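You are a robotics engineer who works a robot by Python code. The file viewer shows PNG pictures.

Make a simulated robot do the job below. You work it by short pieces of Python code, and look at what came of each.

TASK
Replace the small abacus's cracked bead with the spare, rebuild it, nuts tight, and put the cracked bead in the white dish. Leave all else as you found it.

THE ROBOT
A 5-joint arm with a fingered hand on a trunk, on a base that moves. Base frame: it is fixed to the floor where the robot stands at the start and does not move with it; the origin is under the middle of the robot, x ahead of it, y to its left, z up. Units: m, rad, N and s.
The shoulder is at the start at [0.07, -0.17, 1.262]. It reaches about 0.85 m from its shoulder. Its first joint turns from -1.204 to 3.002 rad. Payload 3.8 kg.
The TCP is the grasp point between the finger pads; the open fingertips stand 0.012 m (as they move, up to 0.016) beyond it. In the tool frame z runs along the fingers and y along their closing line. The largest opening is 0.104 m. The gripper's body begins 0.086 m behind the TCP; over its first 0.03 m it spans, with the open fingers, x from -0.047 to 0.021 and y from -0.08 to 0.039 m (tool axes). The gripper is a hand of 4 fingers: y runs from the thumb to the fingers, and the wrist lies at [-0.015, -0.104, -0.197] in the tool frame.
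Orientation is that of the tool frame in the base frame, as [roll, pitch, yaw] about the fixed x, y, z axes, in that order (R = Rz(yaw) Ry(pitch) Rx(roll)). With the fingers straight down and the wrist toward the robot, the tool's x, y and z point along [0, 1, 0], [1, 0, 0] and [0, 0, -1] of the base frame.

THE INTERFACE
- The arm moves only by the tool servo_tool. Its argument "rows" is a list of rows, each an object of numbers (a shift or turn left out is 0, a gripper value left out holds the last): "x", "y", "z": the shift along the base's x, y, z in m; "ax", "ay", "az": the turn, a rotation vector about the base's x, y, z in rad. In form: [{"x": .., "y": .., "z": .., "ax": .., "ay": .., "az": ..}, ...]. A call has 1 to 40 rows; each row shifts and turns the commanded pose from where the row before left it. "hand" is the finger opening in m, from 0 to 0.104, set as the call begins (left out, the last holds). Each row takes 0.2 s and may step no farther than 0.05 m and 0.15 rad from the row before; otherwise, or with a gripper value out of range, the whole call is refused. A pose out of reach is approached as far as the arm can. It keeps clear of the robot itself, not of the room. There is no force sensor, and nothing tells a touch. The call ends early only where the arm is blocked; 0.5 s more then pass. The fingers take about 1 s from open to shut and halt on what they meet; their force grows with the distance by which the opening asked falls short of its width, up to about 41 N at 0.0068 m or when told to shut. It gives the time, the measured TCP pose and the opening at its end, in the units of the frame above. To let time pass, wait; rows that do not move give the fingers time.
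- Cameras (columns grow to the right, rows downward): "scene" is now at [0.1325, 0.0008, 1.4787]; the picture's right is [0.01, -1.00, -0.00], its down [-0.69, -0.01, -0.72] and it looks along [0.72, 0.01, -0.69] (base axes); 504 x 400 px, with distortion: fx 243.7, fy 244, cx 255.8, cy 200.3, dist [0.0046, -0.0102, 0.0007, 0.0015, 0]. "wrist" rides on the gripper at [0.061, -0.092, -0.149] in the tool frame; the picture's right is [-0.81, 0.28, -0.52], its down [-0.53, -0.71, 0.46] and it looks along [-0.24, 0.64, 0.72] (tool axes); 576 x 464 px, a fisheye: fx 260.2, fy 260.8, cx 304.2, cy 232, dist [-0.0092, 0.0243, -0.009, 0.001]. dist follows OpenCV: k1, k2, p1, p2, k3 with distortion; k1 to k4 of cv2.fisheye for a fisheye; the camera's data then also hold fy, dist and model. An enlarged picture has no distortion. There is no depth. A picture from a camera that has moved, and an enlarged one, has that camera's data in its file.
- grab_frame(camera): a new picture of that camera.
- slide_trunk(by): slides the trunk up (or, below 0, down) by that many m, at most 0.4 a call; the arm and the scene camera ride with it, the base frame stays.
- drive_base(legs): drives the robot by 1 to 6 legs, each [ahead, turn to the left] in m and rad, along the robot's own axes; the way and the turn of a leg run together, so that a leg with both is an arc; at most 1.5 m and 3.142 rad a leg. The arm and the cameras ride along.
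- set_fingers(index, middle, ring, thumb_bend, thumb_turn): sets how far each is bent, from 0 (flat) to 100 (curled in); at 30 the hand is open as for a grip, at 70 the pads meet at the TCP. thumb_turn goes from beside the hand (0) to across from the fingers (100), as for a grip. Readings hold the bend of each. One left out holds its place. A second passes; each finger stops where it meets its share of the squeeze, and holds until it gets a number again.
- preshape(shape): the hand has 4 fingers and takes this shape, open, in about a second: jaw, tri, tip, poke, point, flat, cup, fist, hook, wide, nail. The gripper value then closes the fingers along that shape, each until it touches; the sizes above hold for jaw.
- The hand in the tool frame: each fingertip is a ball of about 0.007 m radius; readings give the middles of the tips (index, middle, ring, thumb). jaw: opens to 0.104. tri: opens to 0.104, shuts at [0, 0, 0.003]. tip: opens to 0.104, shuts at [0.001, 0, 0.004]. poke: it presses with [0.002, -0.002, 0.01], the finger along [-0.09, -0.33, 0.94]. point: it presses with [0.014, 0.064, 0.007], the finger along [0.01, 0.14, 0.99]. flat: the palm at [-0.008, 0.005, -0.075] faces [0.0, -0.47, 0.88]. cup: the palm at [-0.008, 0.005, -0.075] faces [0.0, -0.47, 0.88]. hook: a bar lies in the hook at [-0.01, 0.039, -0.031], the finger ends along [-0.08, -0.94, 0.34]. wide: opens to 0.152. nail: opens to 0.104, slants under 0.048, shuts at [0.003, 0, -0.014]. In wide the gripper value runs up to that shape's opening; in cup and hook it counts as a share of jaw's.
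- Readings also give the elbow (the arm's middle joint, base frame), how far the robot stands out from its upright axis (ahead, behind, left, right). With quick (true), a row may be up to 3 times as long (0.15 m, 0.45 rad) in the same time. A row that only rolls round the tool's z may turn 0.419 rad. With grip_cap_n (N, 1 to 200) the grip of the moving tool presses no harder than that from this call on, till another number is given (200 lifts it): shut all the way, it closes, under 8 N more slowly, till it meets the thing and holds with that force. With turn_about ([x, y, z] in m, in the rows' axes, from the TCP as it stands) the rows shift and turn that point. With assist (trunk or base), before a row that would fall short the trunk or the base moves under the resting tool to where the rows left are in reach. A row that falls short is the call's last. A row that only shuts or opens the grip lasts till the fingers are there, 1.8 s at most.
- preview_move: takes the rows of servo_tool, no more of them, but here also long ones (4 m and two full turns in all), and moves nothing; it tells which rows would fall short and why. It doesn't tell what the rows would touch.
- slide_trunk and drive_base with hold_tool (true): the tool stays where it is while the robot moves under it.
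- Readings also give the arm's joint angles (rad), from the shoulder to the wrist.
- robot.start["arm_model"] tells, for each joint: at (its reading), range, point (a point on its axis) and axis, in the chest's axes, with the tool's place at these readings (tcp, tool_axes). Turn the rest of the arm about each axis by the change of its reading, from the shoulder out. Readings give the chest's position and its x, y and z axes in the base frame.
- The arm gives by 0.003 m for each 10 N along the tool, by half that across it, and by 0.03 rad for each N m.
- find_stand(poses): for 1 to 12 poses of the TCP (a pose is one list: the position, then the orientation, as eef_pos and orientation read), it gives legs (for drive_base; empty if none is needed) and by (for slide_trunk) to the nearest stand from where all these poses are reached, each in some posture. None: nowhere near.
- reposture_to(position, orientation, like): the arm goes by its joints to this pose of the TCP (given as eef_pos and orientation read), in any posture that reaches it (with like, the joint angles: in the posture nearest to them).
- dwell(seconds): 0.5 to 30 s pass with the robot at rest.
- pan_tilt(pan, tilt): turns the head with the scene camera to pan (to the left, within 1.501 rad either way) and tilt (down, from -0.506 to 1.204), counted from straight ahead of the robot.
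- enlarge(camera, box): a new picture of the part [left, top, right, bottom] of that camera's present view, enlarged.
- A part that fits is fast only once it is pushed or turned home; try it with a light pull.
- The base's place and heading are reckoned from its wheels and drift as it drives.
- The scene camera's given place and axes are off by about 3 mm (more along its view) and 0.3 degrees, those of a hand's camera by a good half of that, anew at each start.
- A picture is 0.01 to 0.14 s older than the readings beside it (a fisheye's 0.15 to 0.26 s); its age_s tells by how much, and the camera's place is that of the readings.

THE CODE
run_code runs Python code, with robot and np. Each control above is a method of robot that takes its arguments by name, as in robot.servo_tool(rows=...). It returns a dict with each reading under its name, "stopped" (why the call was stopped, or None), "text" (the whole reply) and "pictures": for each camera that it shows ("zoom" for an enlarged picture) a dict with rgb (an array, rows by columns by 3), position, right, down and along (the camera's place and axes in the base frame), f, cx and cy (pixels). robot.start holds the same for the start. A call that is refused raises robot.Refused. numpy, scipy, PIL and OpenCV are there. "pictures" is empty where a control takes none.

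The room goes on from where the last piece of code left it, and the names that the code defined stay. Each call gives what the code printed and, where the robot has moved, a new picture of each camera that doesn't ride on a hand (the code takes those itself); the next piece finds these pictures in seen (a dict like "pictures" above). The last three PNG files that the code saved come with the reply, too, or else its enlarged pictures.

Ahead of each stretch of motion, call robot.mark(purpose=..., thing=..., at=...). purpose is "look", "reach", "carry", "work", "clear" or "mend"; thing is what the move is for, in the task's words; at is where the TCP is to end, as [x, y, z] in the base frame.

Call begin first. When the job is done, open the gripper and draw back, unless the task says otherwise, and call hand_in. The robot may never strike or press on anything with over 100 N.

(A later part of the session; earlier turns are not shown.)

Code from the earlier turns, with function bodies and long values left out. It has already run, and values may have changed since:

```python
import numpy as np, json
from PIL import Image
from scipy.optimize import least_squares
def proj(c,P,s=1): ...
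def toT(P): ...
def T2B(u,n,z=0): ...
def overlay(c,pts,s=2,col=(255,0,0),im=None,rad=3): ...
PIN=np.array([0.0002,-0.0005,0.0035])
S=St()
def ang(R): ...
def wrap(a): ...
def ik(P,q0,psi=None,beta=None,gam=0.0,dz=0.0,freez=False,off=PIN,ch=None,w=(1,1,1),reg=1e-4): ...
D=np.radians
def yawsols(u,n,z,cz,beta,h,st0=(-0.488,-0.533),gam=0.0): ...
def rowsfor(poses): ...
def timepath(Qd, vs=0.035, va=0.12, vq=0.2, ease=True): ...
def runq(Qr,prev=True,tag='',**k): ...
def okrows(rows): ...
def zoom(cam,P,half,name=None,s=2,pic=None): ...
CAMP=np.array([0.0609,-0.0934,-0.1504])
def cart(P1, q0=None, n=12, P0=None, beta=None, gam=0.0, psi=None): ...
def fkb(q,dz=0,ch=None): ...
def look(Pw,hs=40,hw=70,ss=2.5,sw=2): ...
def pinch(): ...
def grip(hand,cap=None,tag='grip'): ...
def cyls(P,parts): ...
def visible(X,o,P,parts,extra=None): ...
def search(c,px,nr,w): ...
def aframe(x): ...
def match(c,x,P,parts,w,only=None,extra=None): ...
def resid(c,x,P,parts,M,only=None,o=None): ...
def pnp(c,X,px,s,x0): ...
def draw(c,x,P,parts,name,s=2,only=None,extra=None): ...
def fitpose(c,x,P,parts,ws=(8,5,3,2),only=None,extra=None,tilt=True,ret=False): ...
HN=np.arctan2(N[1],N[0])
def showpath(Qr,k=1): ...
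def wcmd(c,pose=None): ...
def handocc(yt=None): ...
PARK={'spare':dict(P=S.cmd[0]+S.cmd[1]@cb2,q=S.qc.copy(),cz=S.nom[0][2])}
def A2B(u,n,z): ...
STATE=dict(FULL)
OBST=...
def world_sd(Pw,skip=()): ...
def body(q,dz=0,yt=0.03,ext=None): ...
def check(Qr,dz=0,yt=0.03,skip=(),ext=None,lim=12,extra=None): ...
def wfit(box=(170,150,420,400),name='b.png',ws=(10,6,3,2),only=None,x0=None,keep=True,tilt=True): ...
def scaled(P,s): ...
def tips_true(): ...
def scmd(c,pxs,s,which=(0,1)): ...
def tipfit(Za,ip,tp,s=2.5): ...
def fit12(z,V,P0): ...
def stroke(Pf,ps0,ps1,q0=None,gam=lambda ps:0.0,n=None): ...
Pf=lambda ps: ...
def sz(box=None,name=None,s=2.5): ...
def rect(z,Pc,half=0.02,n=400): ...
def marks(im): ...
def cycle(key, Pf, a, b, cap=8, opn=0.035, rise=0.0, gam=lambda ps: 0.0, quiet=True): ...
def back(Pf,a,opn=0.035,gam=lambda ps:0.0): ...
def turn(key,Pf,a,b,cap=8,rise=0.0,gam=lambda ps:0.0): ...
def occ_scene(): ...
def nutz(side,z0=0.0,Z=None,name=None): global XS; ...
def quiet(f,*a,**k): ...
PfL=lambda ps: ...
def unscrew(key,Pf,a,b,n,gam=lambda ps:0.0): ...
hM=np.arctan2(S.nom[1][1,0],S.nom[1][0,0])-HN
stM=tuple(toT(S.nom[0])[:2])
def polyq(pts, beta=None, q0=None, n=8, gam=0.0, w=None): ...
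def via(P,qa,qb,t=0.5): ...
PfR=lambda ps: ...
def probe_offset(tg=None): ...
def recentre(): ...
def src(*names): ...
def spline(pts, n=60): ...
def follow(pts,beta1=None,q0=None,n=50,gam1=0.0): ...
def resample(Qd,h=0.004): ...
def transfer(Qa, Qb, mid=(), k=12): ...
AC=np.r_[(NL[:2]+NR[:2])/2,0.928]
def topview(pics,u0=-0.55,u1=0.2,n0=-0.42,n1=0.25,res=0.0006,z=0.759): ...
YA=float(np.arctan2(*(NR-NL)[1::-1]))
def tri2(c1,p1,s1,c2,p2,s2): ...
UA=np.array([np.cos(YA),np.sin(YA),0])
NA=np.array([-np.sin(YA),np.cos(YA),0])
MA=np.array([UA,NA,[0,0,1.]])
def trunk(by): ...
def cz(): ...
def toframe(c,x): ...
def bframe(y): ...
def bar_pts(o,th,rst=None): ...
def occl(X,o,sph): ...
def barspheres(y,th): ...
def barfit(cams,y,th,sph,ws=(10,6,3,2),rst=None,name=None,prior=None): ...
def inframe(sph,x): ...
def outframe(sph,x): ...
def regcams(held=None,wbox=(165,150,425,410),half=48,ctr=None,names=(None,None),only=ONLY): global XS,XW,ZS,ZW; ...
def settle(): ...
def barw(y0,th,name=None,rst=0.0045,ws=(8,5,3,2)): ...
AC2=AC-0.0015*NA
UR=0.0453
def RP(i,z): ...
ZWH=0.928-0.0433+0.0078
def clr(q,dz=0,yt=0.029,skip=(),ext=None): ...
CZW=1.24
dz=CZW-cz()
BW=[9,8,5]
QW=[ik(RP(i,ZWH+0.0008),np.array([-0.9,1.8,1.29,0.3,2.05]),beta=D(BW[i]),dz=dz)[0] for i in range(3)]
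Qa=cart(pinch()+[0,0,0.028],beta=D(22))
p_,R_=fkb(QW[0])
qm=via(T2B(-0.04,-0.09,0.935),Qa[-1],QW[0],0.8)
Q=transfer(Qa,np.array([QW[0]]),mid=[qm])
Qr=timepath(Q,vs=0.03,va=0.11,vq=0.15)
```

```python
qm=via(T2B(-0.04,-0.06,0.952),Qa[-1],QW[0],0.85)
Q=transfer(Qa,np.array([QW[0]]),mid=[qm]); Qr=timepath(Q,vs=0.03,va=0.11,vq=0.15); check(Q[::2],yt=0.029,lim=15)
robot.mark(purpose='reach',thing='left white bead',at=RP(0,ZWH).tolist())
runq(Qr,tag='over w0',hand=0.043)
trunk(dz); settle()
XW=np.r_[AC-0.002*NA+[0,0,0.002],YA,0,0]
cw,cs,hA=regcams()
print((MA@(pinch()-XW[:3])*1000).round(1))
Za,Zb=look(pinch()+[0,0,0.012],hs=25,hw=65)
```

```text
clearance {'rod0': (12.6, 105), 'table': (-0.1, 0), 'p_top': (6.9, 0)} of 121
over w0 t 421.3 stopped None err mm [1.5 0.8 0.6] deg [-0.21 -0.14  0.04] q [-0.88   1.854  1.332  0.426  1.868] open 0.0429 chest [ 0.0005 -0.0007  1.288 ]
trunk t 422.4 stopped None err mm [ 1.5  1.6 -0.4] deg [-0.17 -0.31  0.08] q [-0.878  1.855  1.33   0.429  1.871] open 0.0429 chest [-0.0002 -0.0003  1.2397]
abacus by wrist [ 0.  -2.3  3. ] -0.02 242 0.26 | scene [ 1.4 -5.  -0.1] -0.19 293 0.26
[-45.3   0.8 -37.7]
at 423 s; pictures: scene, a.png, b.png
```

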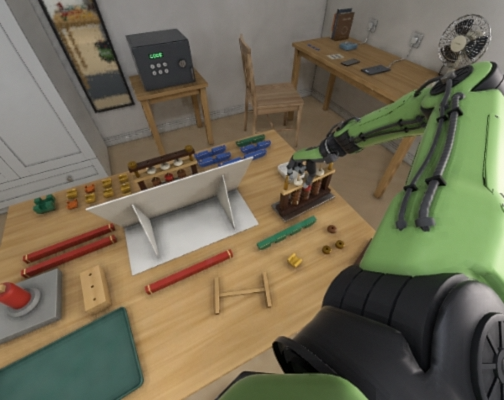

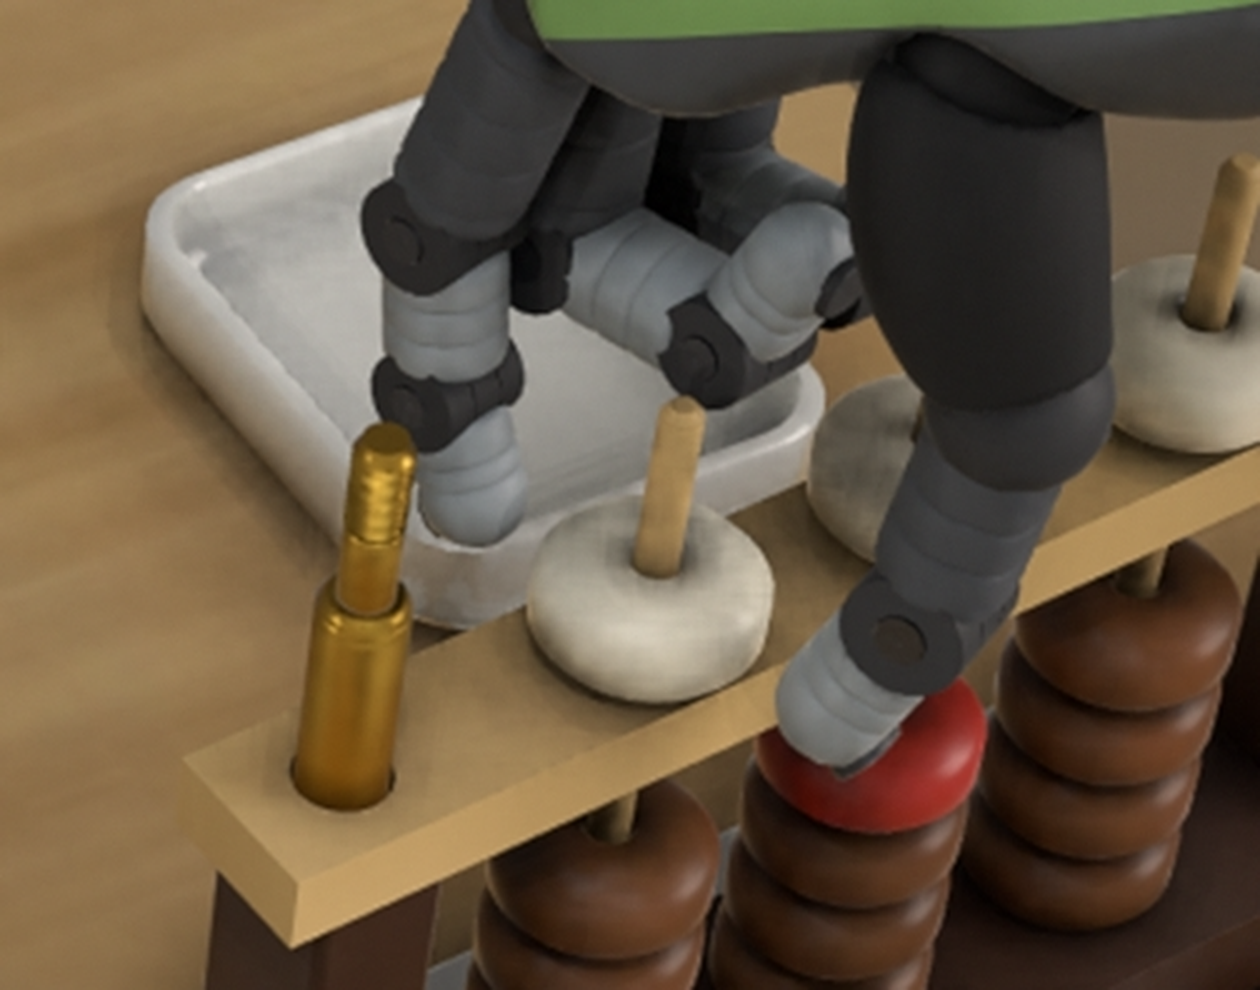

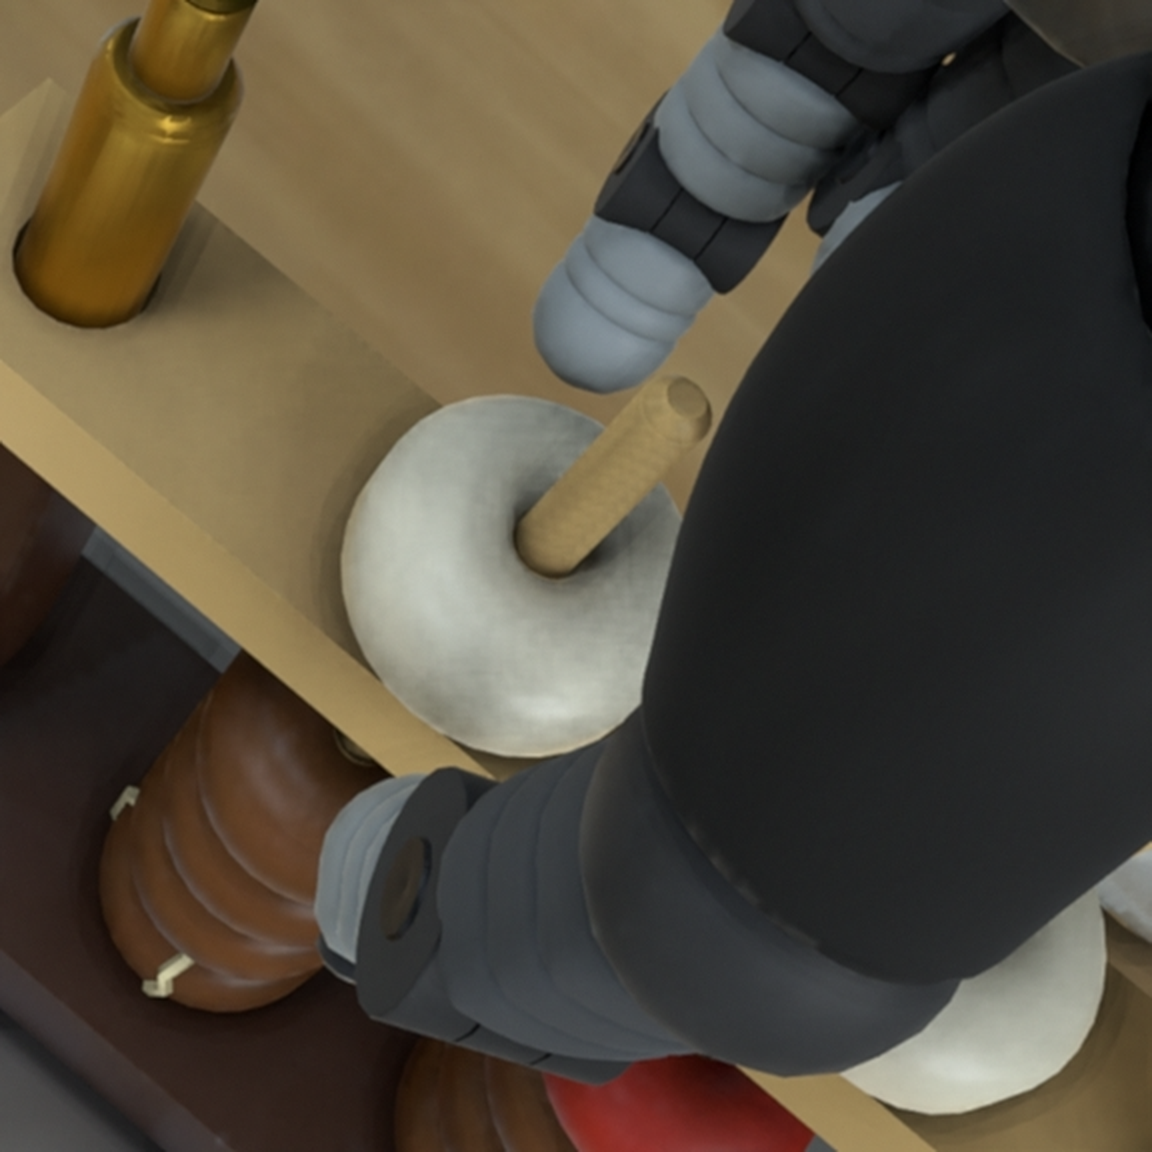

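```python
def beadsurf(Rb=0.0157,a=0.0068,b=0.0078):
    th,ph=np.meshgrid(np.linspace(0,2*np.pi,96,endpoint=False),np.linspace(-np.pi/2,np.pi/2,25)); r=Rb-a+a*np.cos(ph)
    return np.c_[(r*np.cos(th)).ravel(),(r*np.sin(th)).ravel(),(b*np.sin(ph)).ravel()]
BS=beadsurf()
def ballsurf(r):
    i=np.arange(1500)+0.5; ph=np.arccos(1-2*i/1500); th=np.pi*(1+5**0.5)*i; return r*np.c_[np.cos(th)*np.sin(ph),np.sin(th)*np.sin(ph),np.cos(ph)]
NRM=np.c_[np.cos(np.linspace(0,2*np.pi,72,endpoint=False)),np.sin(np.linspace(0,2*np.pi,72,endpoint=False))]
def silmatch(c,Pw,w,sph=None,keep=None):
    px=proj(c,Pw); i=np.argmax(px@NRM.T,0); p=px[i]; m,ok=search(c,p,NRM,w)
    if sph is not None: ok&=occl(Pw[i],np.array(c['position']),sph)
    if keep is not None: ok&=keep(NRM)
    return i[ok],m[ok],NRM[ok]
def tipanchor(c,which=(0,1),show=None):
    # shift the scene picture so that the fingertip balls fall where the command frame puts them
    T=S.cmd[0]+tips_true()@S.cmd[1].T; Rt=S.cmd[1]; dirs=[Rt@np.array([0,-0.55,0.83]),Rt@np.array([0,0.8,0.6])]
    c=dict(c); d=np.array(ANCH)*c['f']/1000; cx,cy=c['cx'],c['cy']
    for w in (6,4,2.5):
        c['cx'],c['cy']=cx+d[0],cy+d[1]; A=[];b=[];pp=[]
        for k in which:
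            a=(proj(c,T[k]+0.002*dirs[k])-proj(c,T[k]))[0]; a/=np.linalg.norm(a); Pw=T[k]+ballsurf(RTIP[k])
            i,m,n=silmatch(c,Pw,w,keep=lambda n:n@a>0.15); A+=list(n); b+=list(((m-proj(c,Pw[i]))*n).sum(1)); pp+=list(Pw[i])
        A,b=np.array(A),np.array(b); s_=least_squares(lambda e:A@e-b,[0,0],loss='soft_l1',f_scale=0.5); d=d+s_.x
    c['cx'],c['cy']=cx+d[0],cy+d[1]; c['tippts']=np.array(pp); print('anchor mrad',(d/c['f']*1000).round(2),len(b),round(float(np.median(np.abs(s_.fun))),2)); return c
ANCH=[5.5,2.0]; RTIP=[0.007,0.0072]
def beadfit(cams,P0,sph=None,ws=(10,6,3,2),names=None,R=np.eye(3),sig=0.02,Sf=None,keep=None,quiet_=False):
    P=np.array(P0,float); Sf=(BS if Sf is None else Sf)@R.T
    for w in ws:
        Ms=[silmatch(c,P+Sf,w*(c['f']/np.linalg.norm(P-c['position'])/5000)**0.5,sph,keep) for c in cams]
        def f(x): return np.concatenate([((proj(c,x+Sf[i])-m)*n).sum(1)/(c['f']/np.linalg.norm(P-c['position'])/1000) for c,(i,m,n) in zip(cams,Ms)]+[(x-P0)/sig*0.2])
        s_=least_squares(f,P,x_scale=0.001,loss='soft_l1',f_scale=0.12); P=s_.x
    if names:
        for c,(i,m,n),nm in zip(cams,Ms,names):
            sc=2 if c['rgb'].shape[0]>500 else 2.5; im=overlay(c,P+Sf[i],sc,(0,255,0),rad=2)
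            if 'tippts' in c: im=overlay(c,c['tippts'],sc,(255,0,255),im=im,rad=2)
            Image.fromarray(im).save(nm)
    if not quiet_: print('bead fit',[len(m[0]) for m in Ms],round(float(np.median(np.abs(s_.fun))),2))
    return P
def hd(P):
    v=P-pinch(); R=S.cmd[1]; y_=R[:,1]*[1,1,0]; y_/=np.linalg.norm(y_); x_=np.cross(y_,[0,0,1.]); return (np.array([v@x_,v@y_,v[2]])*1000).round(1)  # right, along the pinch, up
Zs=tipanchor(Za); Zw=wcmd(Zb)
P=beadfit([Zw,Zs],pinch(),handocc(),names=('b.png','a.png')); print(hd(P),(MA@(P-AC)*1000).round(1))
P1=beadfit([Zw],pinch(),handocc()); print(hd(P1))
```

```text
anchor mrad [3.14 2.93] 61 0.64
bead fit [27, 63] 0.08
[-0.4 -0.4  0.2] [-45.5  -2.  -34.5]
bead fit [38] 0.06
[-1.  -2.6  5. ]
at 423 s; pictures: b.png, a.png
```

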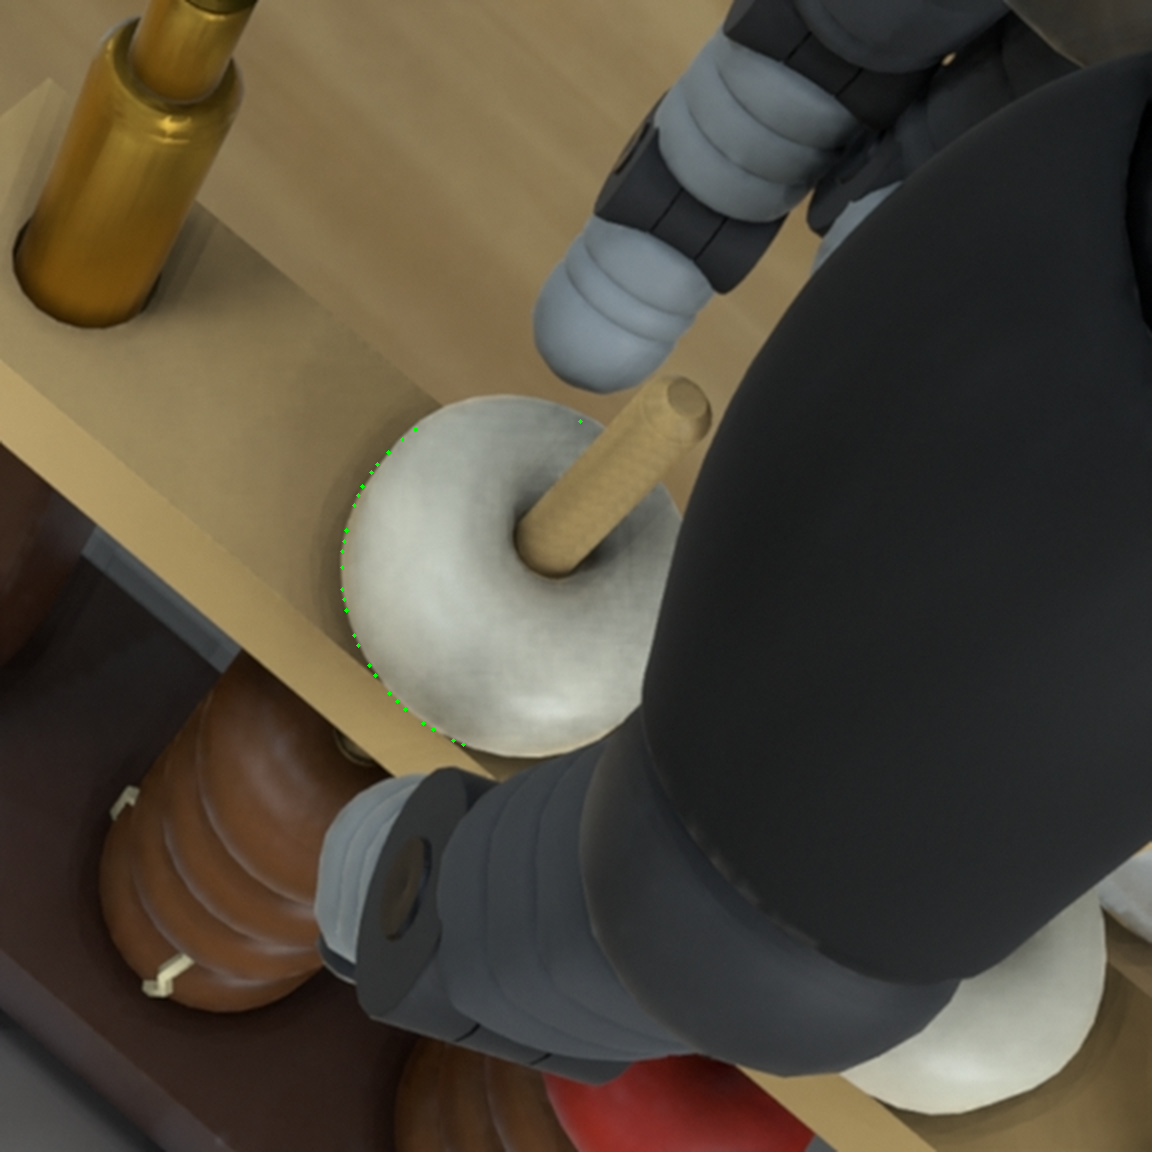

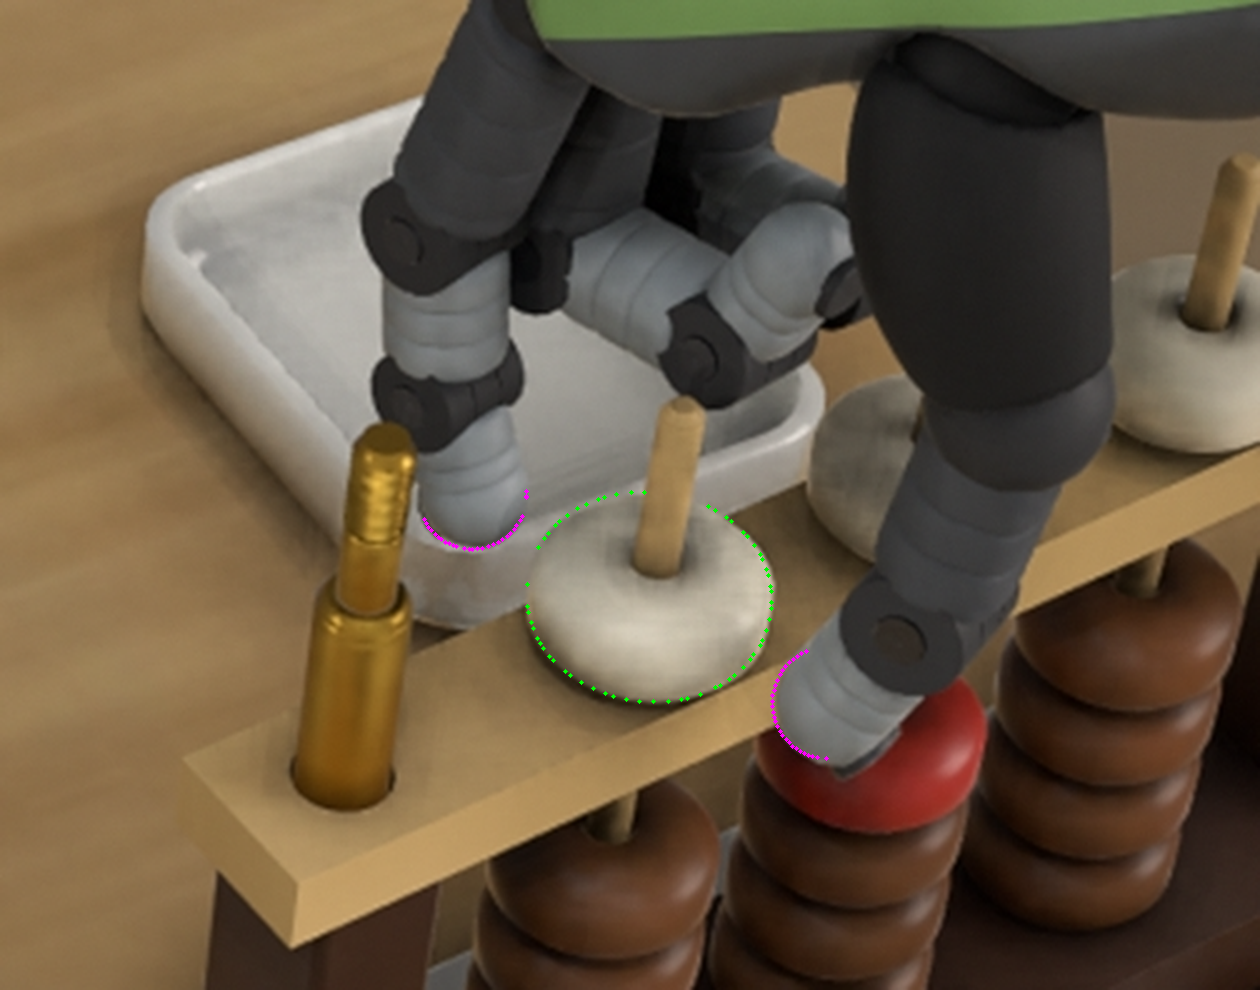

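```python
dirc=(PIN-CAMP)/np.linalg.norm(PIN-CAMP); CAMP_old=CAMP.copy(); CAMP=CAMP+0.003*dirc; RTIP=[0.0067,0.0067]; ANCH=[3.5,2.7]
beadS=np.array([[0.009*np.cos(a),0.009*np.sin(a),0.0035,0.007] for a in np.linspace(0,6.28,9)[:-1]])
def plan_park(uv,b,qseed,lift=0.044,zg=0.7688,n_out=-0.055,bm=4):
    Pg=T2B(uv[0],uv[1],zg); qg,_,e=ik(Pg,np.array(qseed),beta=b); assert e<1e-3,e
    Qa=cart(pinch()+[0,0,lift],beta=b,n=20); Qb=cart(Pg+[0,0,0.028],q0=qg,beta=b+D(6))[::-1]
    pu=toT(pinch()); qm=via(T2B(pu[0]*0.85+uv[0]*0.15,n_out,pu[2]+lift+0.002),Qa[-1],Qb[0],0.15)
    return transfer(Qa,Qb,mid=[qm],k=8),Pg,qg
WP=[(-0.125,-0.148),(-0.082,-0.148),(-0.039,-0.148)]
for i in range(3): print([(p,q.round(2).tolist()) for p,q in yawsols(*WP[i],0.7688,cz(),D(BW[i]),hM,stM)])
grip(0.0,5)
b=ang(S.cmd[1])[1]
Q,Pg,qg=plan_park(WP[0],b,[-0.95,1.5,1.7,0.1,1.4]); Qr=timepath(Q,vs=0.028,va=0.11,vq=0.15); showpath(Qr,2)
check(Q[::2],yt=0.02,extra=beadS,skip=('white0','rod0','mid'))
check(Q[::2],yt=0.02,skip=('white0','mid'))
check([qg],yt=0.029)
```

```text
[(-24, [-0.87, 1.28, 2.01, -0.68, 1.84]), (16, [-0.95, 1.46, 1.76, -0.0, 1.47]), (-76, [-0.43, 0.74, 2.07, -1.57, 1.9])]
[(-36, [-0.93, 1.37, 1.97, -0.77, 2.1]), (24, [-0.98, 1.5, 1.58, 0.24, 1.38])]
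[(26, [-0.98, 1.49, 1.46, 0.35, 1.31])]
grip t 424.5 stopped None err mm [ 1.2  1.4 -0.9] deg [-0.13 -0.13  0.14] q [-0.878  1.854  1.332  0.429  1.869] open 0.0279 chest [ 0.     -0.0004  1.2398]
[[0.0005, 0.0201, 0.0044], [0.0002, -0.0213, 0.0023]] [59.0, 96.0, 98.0, 59.0, 100.0]
[-0.042  0.001  0.9  ] [19.  9.  0.] [-0.87  1.86  1.3   0.5   1.84]
[-0.042  0.001  0.931] [32.  9.  0.] [-0.87  1.91  1.2   0.74  1.71]
[-0.051 -0.04   0.938] [36. 19. -2.] [-0.85  1.84  1.14  0.99  1.69]
[-0.067 -0.069  0.903] [37. 21. -3.] [-0.88  1.77  1.23  0.93  1.63]
[-0.087 -0.093  0.859] [37. 19. -2.] [-0.93  1.72  1.36  0.76  1.55]
[-0.109 -0.124  0.819] [37. 17. -1.] [-0.98  1.67  1.5   0.57  1.46]
[-0.125 -0.148  0.788] [32. 13.  0.] [-1.    1.59  1.64  0.34  1.4 ]
[-0.125 -0.148  0.771] [21. 10.  0.] [-0.97  1.49  1.74  0.08  1.44]
[-0.125 -0.148  0.769] [18.  9. -0.] [-0.96  1.47  1.76  0.02  1.45]
clearance {'rod1': (6.5, 0), 'ob0': (7.1, 169), 'table': (-0.4, 169)} of 170
clearance {'rod0': (5.2, 0), 'rod1': (6.5, 0), 'ob0': (7.1, 169), 'table': (0.5, 169)} of 170
clearance {'ob0': (-0.6, 0), 'table': (0.3, 0)} of 1
at 424 s; pictures: scene
```

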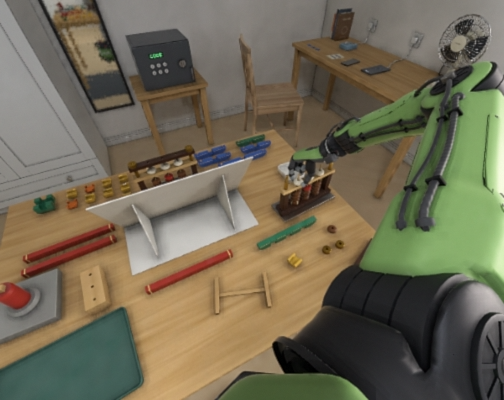

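```python
def plan_park(uv,b,qseed,lift=0.046,zg=0.7688,n_out=-0.055,vl=0.014):
    Pg=T2B(uv[0],uv[1],zg); qg,_,e=ik(Pg,np.array(qseed),beta=b); assert e<1e-3,e
    Qa=cart(pinch()+[0,0,lift],beta=b,n=20); Qb=cart(Pg+[0,0,0.028],q0=qg,beta=b+D(6))[::-1]
    pu=toT(pinch()); qm=via(T2B(pu[0]*0.85+uv[0]*0.15,n_out,pu[2]+lift+0.002),Qa[-1],Qb[0],0.15)
    Qc=transfer(Qa[-1:],Qb,mid=[qm],k=8)
    return np.r_[Qa,Qc],timepath(Qa,vs=vl)+timepath(Qc,vs=0.028,va=0.11,vq=0.15),Pg,qg
OBST[0]=('box',(-0.128,-0.083,0.774),(0.12,0.014,0.015))
WP=[(-0.122,-0.153),(-0.081,-0.152),(-0.039,-0.150)]
Q,Qr,Pg,qg=plan_park(WP[0],b,[-0.95,1.5,1.7,0.1,1.4])
check(Q[::2],yt=0.02,extra=beadS,skip=('white0','rod0','mid')); check([qg],yt=0.029)
robot.mark(purpose='carry',thing='left white bead',at=Pg.tolist())
runq(Qr,tag='park w0'); del STATE['w0']; settle()
Za,Zb=look(pinch(),hs=35,hw=65)
```

```text
clearance {'rod1': (6.5, 0), 'table': (-0.6, 144)} of 145
clearance {'ob0': (10.4, 0), 'table': (0.3, 0)} of 1
park w0 t 428.7 stopped None err mm [ 0.9  1.3 -0. ] deg [-0.08  0.17  0.07] q [-0.977  1.489  1.723  0.106  1.4  ] open 0.0267 chest [ 0.0001 -0.0004  1.2398]
at 429 s; pictures: scene, a.png, b.png
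```

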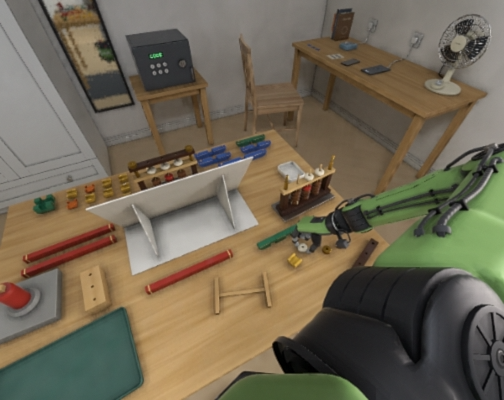

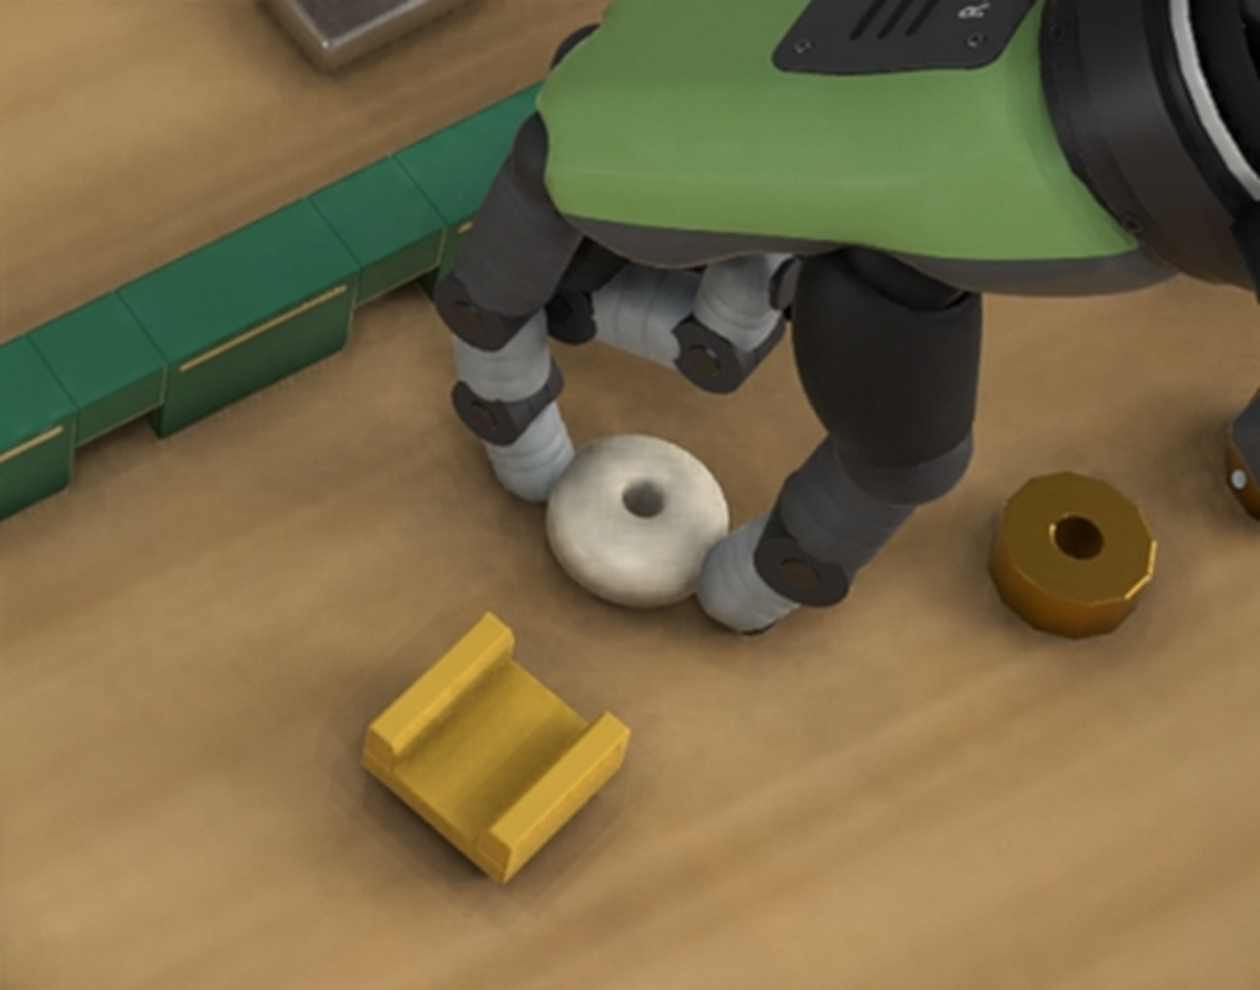

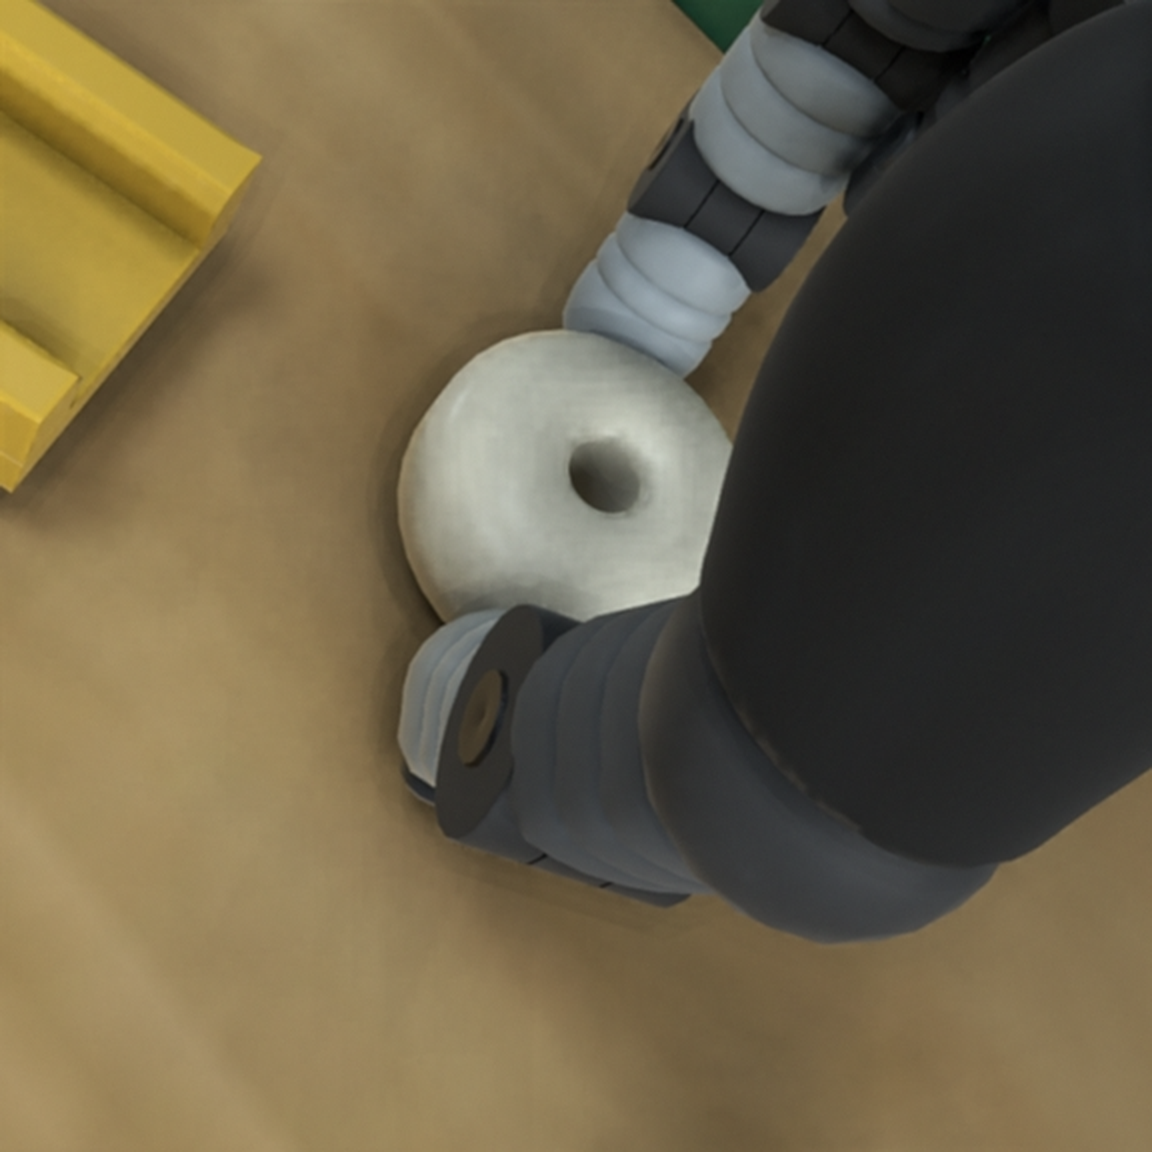

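```python
def beadlook(P0=None,names=None,hs=25,which=(0,1),scene=True):
    P0=pinch() if P0 is None else P0
    Zb=wcmd(zoom('wrist',P0,65)); cams=[Zb]
    if scene: cams.append(tipanchor(zoom('scene',P0,hs),which))
    P=beadfit(cams,P0,occ2(),names=names); print('bead from pinch (right,along,up)',hd(P)); return P
def occ2():
    o=handocc().copy(); o[:,3]-=0.0015; return o
def release(name,opn=0.043,names=('b.png','a.png'),scene=True):
    robot.mark(purpose='clear',thing=NAMES[name],at=(pinch()+[0,0,0.03]).tolist())
    grip(opn); settle(); P=beadlook(pinch()-[0,0,0.0012],names,scene=scene)
    PARK[name]={'P':P,'q':S.qc.copy(),'cz':cz(),'pin':pinch()}
NAMES={'w0':'left white bead','w1':'middle white bead','w2':'right white bead','b3':'top brown bead','b2':'second brown bead','b1':'third brown bead','b0':'cracked bead','spare':'spare bead'}
def plan_reach_rod(qg,b,up=0.048,n_out=-0.06):
    p_,R_=fkb(qg); Pg=p_+R_@PIN; pu=toT(Pg); p0=toT(pinch())
    Qa=cart(pinch()+[0,0,0.028],beta=ang(S.cmd[1])[1]+D(6)); Qb=cart(Pg+[0,0,up],q0=qg,beta=b,n=20)[::-1]
    qm=via(T2B(pu[0]*0.85+p0[0]*0.15,n_out,pu[2]+up+0.006),Qa[-1],Qb[0],0.85)
    Q=transfer(Qa,Qb,mid=[qm],k=8); return Q,timepath(Q,vs=0.026,va=0.11,vq=0.15)
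release('w0')
Q,Qr=plan_reach_rod(QW[1],D(BW[1])); showpath(Qr,2); check(Q[::2],yt=0.029); print(okrows(rowsfor([fkb(q) for q in Qr]))[0])
```

```text
grip t 430.8 stopped None err mm [0.9 1.2 0.1] deg [-0.06  0.09  0.06] q [-0.977  1.489  1.723  0.108  1.4  ] open 0.0418 chest [-0.0001 -0.0004  1.2398]
[[-0.0008, 0.0289, 0.0042], [0.0, -0.0301, 0.0027]] [53.0, 93.0, 95.0, 54.0, 100.0]
anchor mrad [1.57 3.45] 49 0.66
bead fit [49, 72] 0.13
bead from pinch (right,along,up) [-0.5 -1.   1.5]
[-0.122 -0.153  0.773] [26. 10.  0.] [-0.99  1.52  1.7   0.18  1.39]
[-0.122 -0.153  0.792] [37. 14.  0.] [-1.02  1.62  1.6   0.43  1.37]
[-0.098 -0.128  0.819] [38. 17. -1.] [-0.99  1.67  1.46  0.62  1.44]
[-0.071 -0.102  0.851] [36. 18. -2.] [-0.95  1.71  1.32  0.77  1.53]
[-0.047 -0.081  0.887] [34. 20. -2.] [-0.91  1.74  1.19  0.92  1.61]
[-0.025 -0.065  0.928] [33. 22. -3.] [-0.86  1.77  1.06  1.07  1.69]
[-0.008 -0.033  0.943] [30. 16. -1.] [-0.86  1.82  1.03  0.99  1.73]
[0.003 0.001 0.931] [24.  8.  0.] [-0.88  1.87  1.1   0.74  1.77]
[0.003 0.001 0.899] [12.  8.  0.] [-0.89  1.83  1.2   0.5   1.89]
[0.003 0.001 0.893] [ 9.  8. -0.] [-0.89  1.82  1.23  0.45  1.92]
clearance {'mid': (10.9, 181), 'rod1': (4.3, 181), 'white1': (5.8, 180), 'rod2': (5.6, 181), 'ob0': (10.4, 0), 'table': (0.3, 0), 'p_w0': (4.8, 0)} of 182
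True
at 431 s; pictures: scene, b.png, a.png
```

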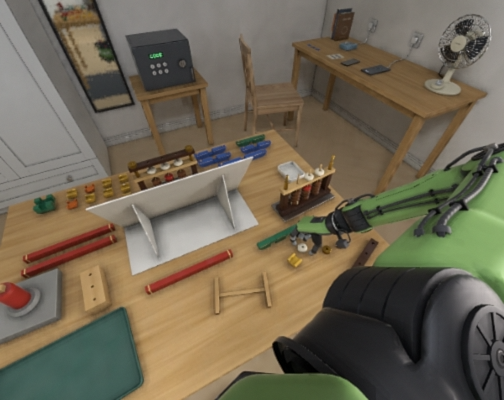

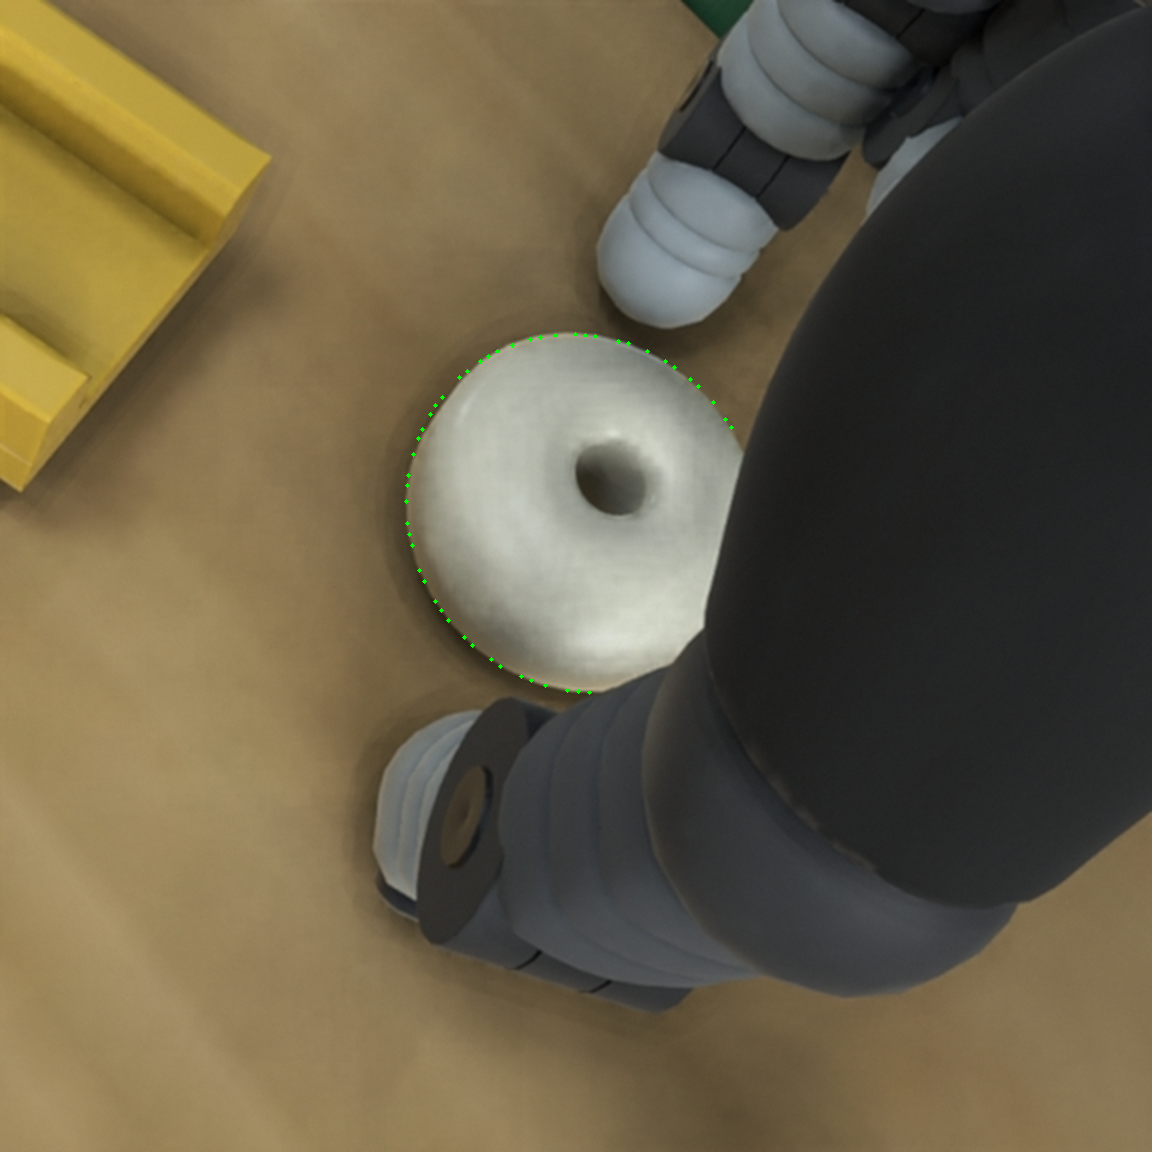

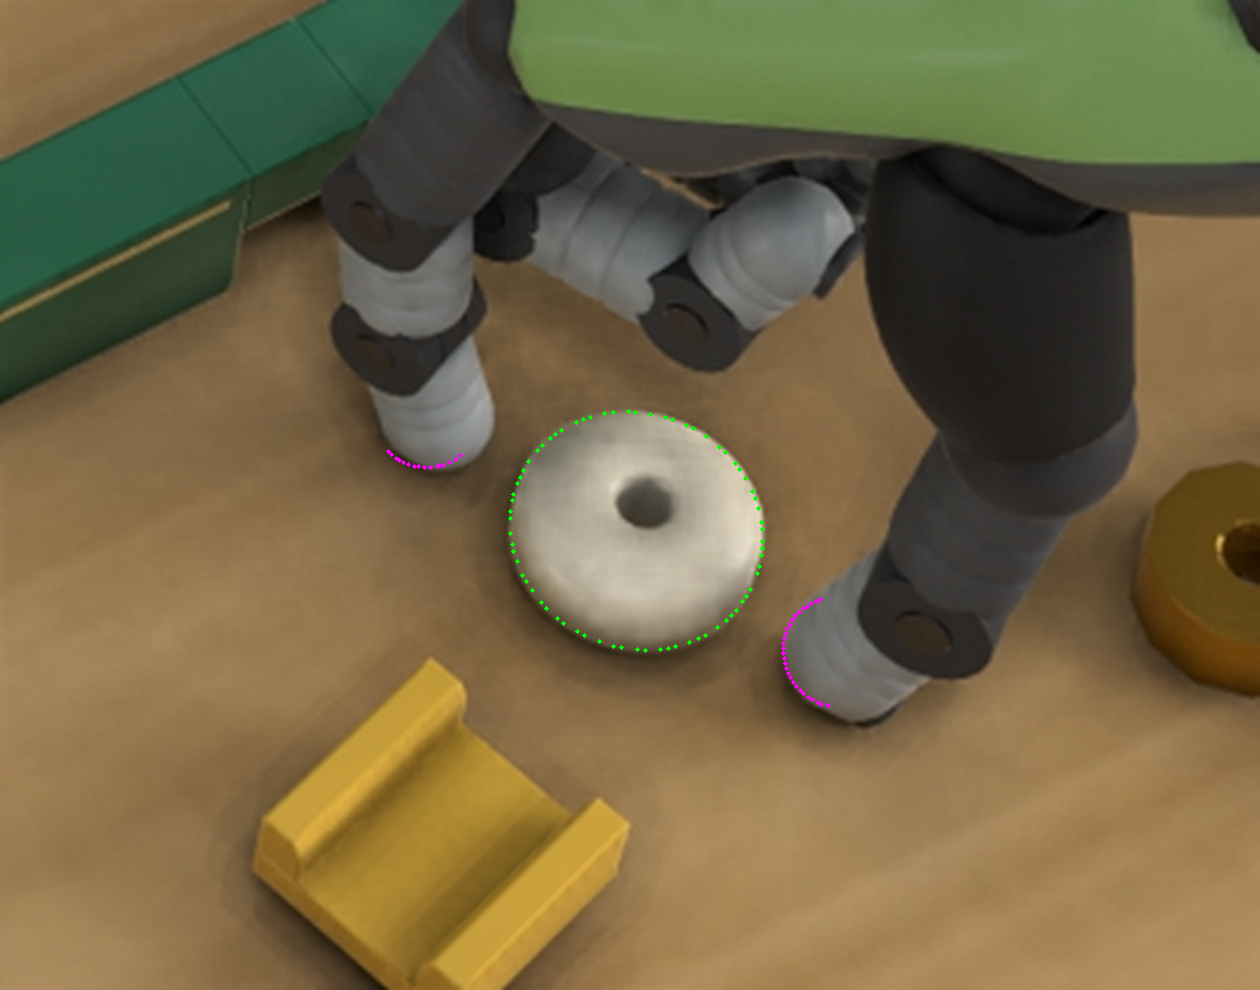

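```python
robot.mark(purpose='reach',thing='middle white bead',at=RP(1,ZWH).tolist())
runq(Qr,tag='to w1'); settle()
P=beadlook(names=('b.png','a.png')); print((MA@(P-AC)*1000).round(1))
```

```text
to w1 t 435.3 stopped None err mm [ 3.   1.4 -0.9] deg [-0.27 -0.35 -0.08] q [-0.895  1.826  1.23   0.436  1.923] open 0.0418 chest [0.0008 0.0002 1.2402]
anchor mrad [2.49 3.29] 59 0.84
bead fit [43, 66] 0.1
bead from pinch (right,along,up) [-0.  -1.2  1.1]
[  0.1  -2.7 -33.6]
at 436 s; pictures: scene, b.png, a.png
```

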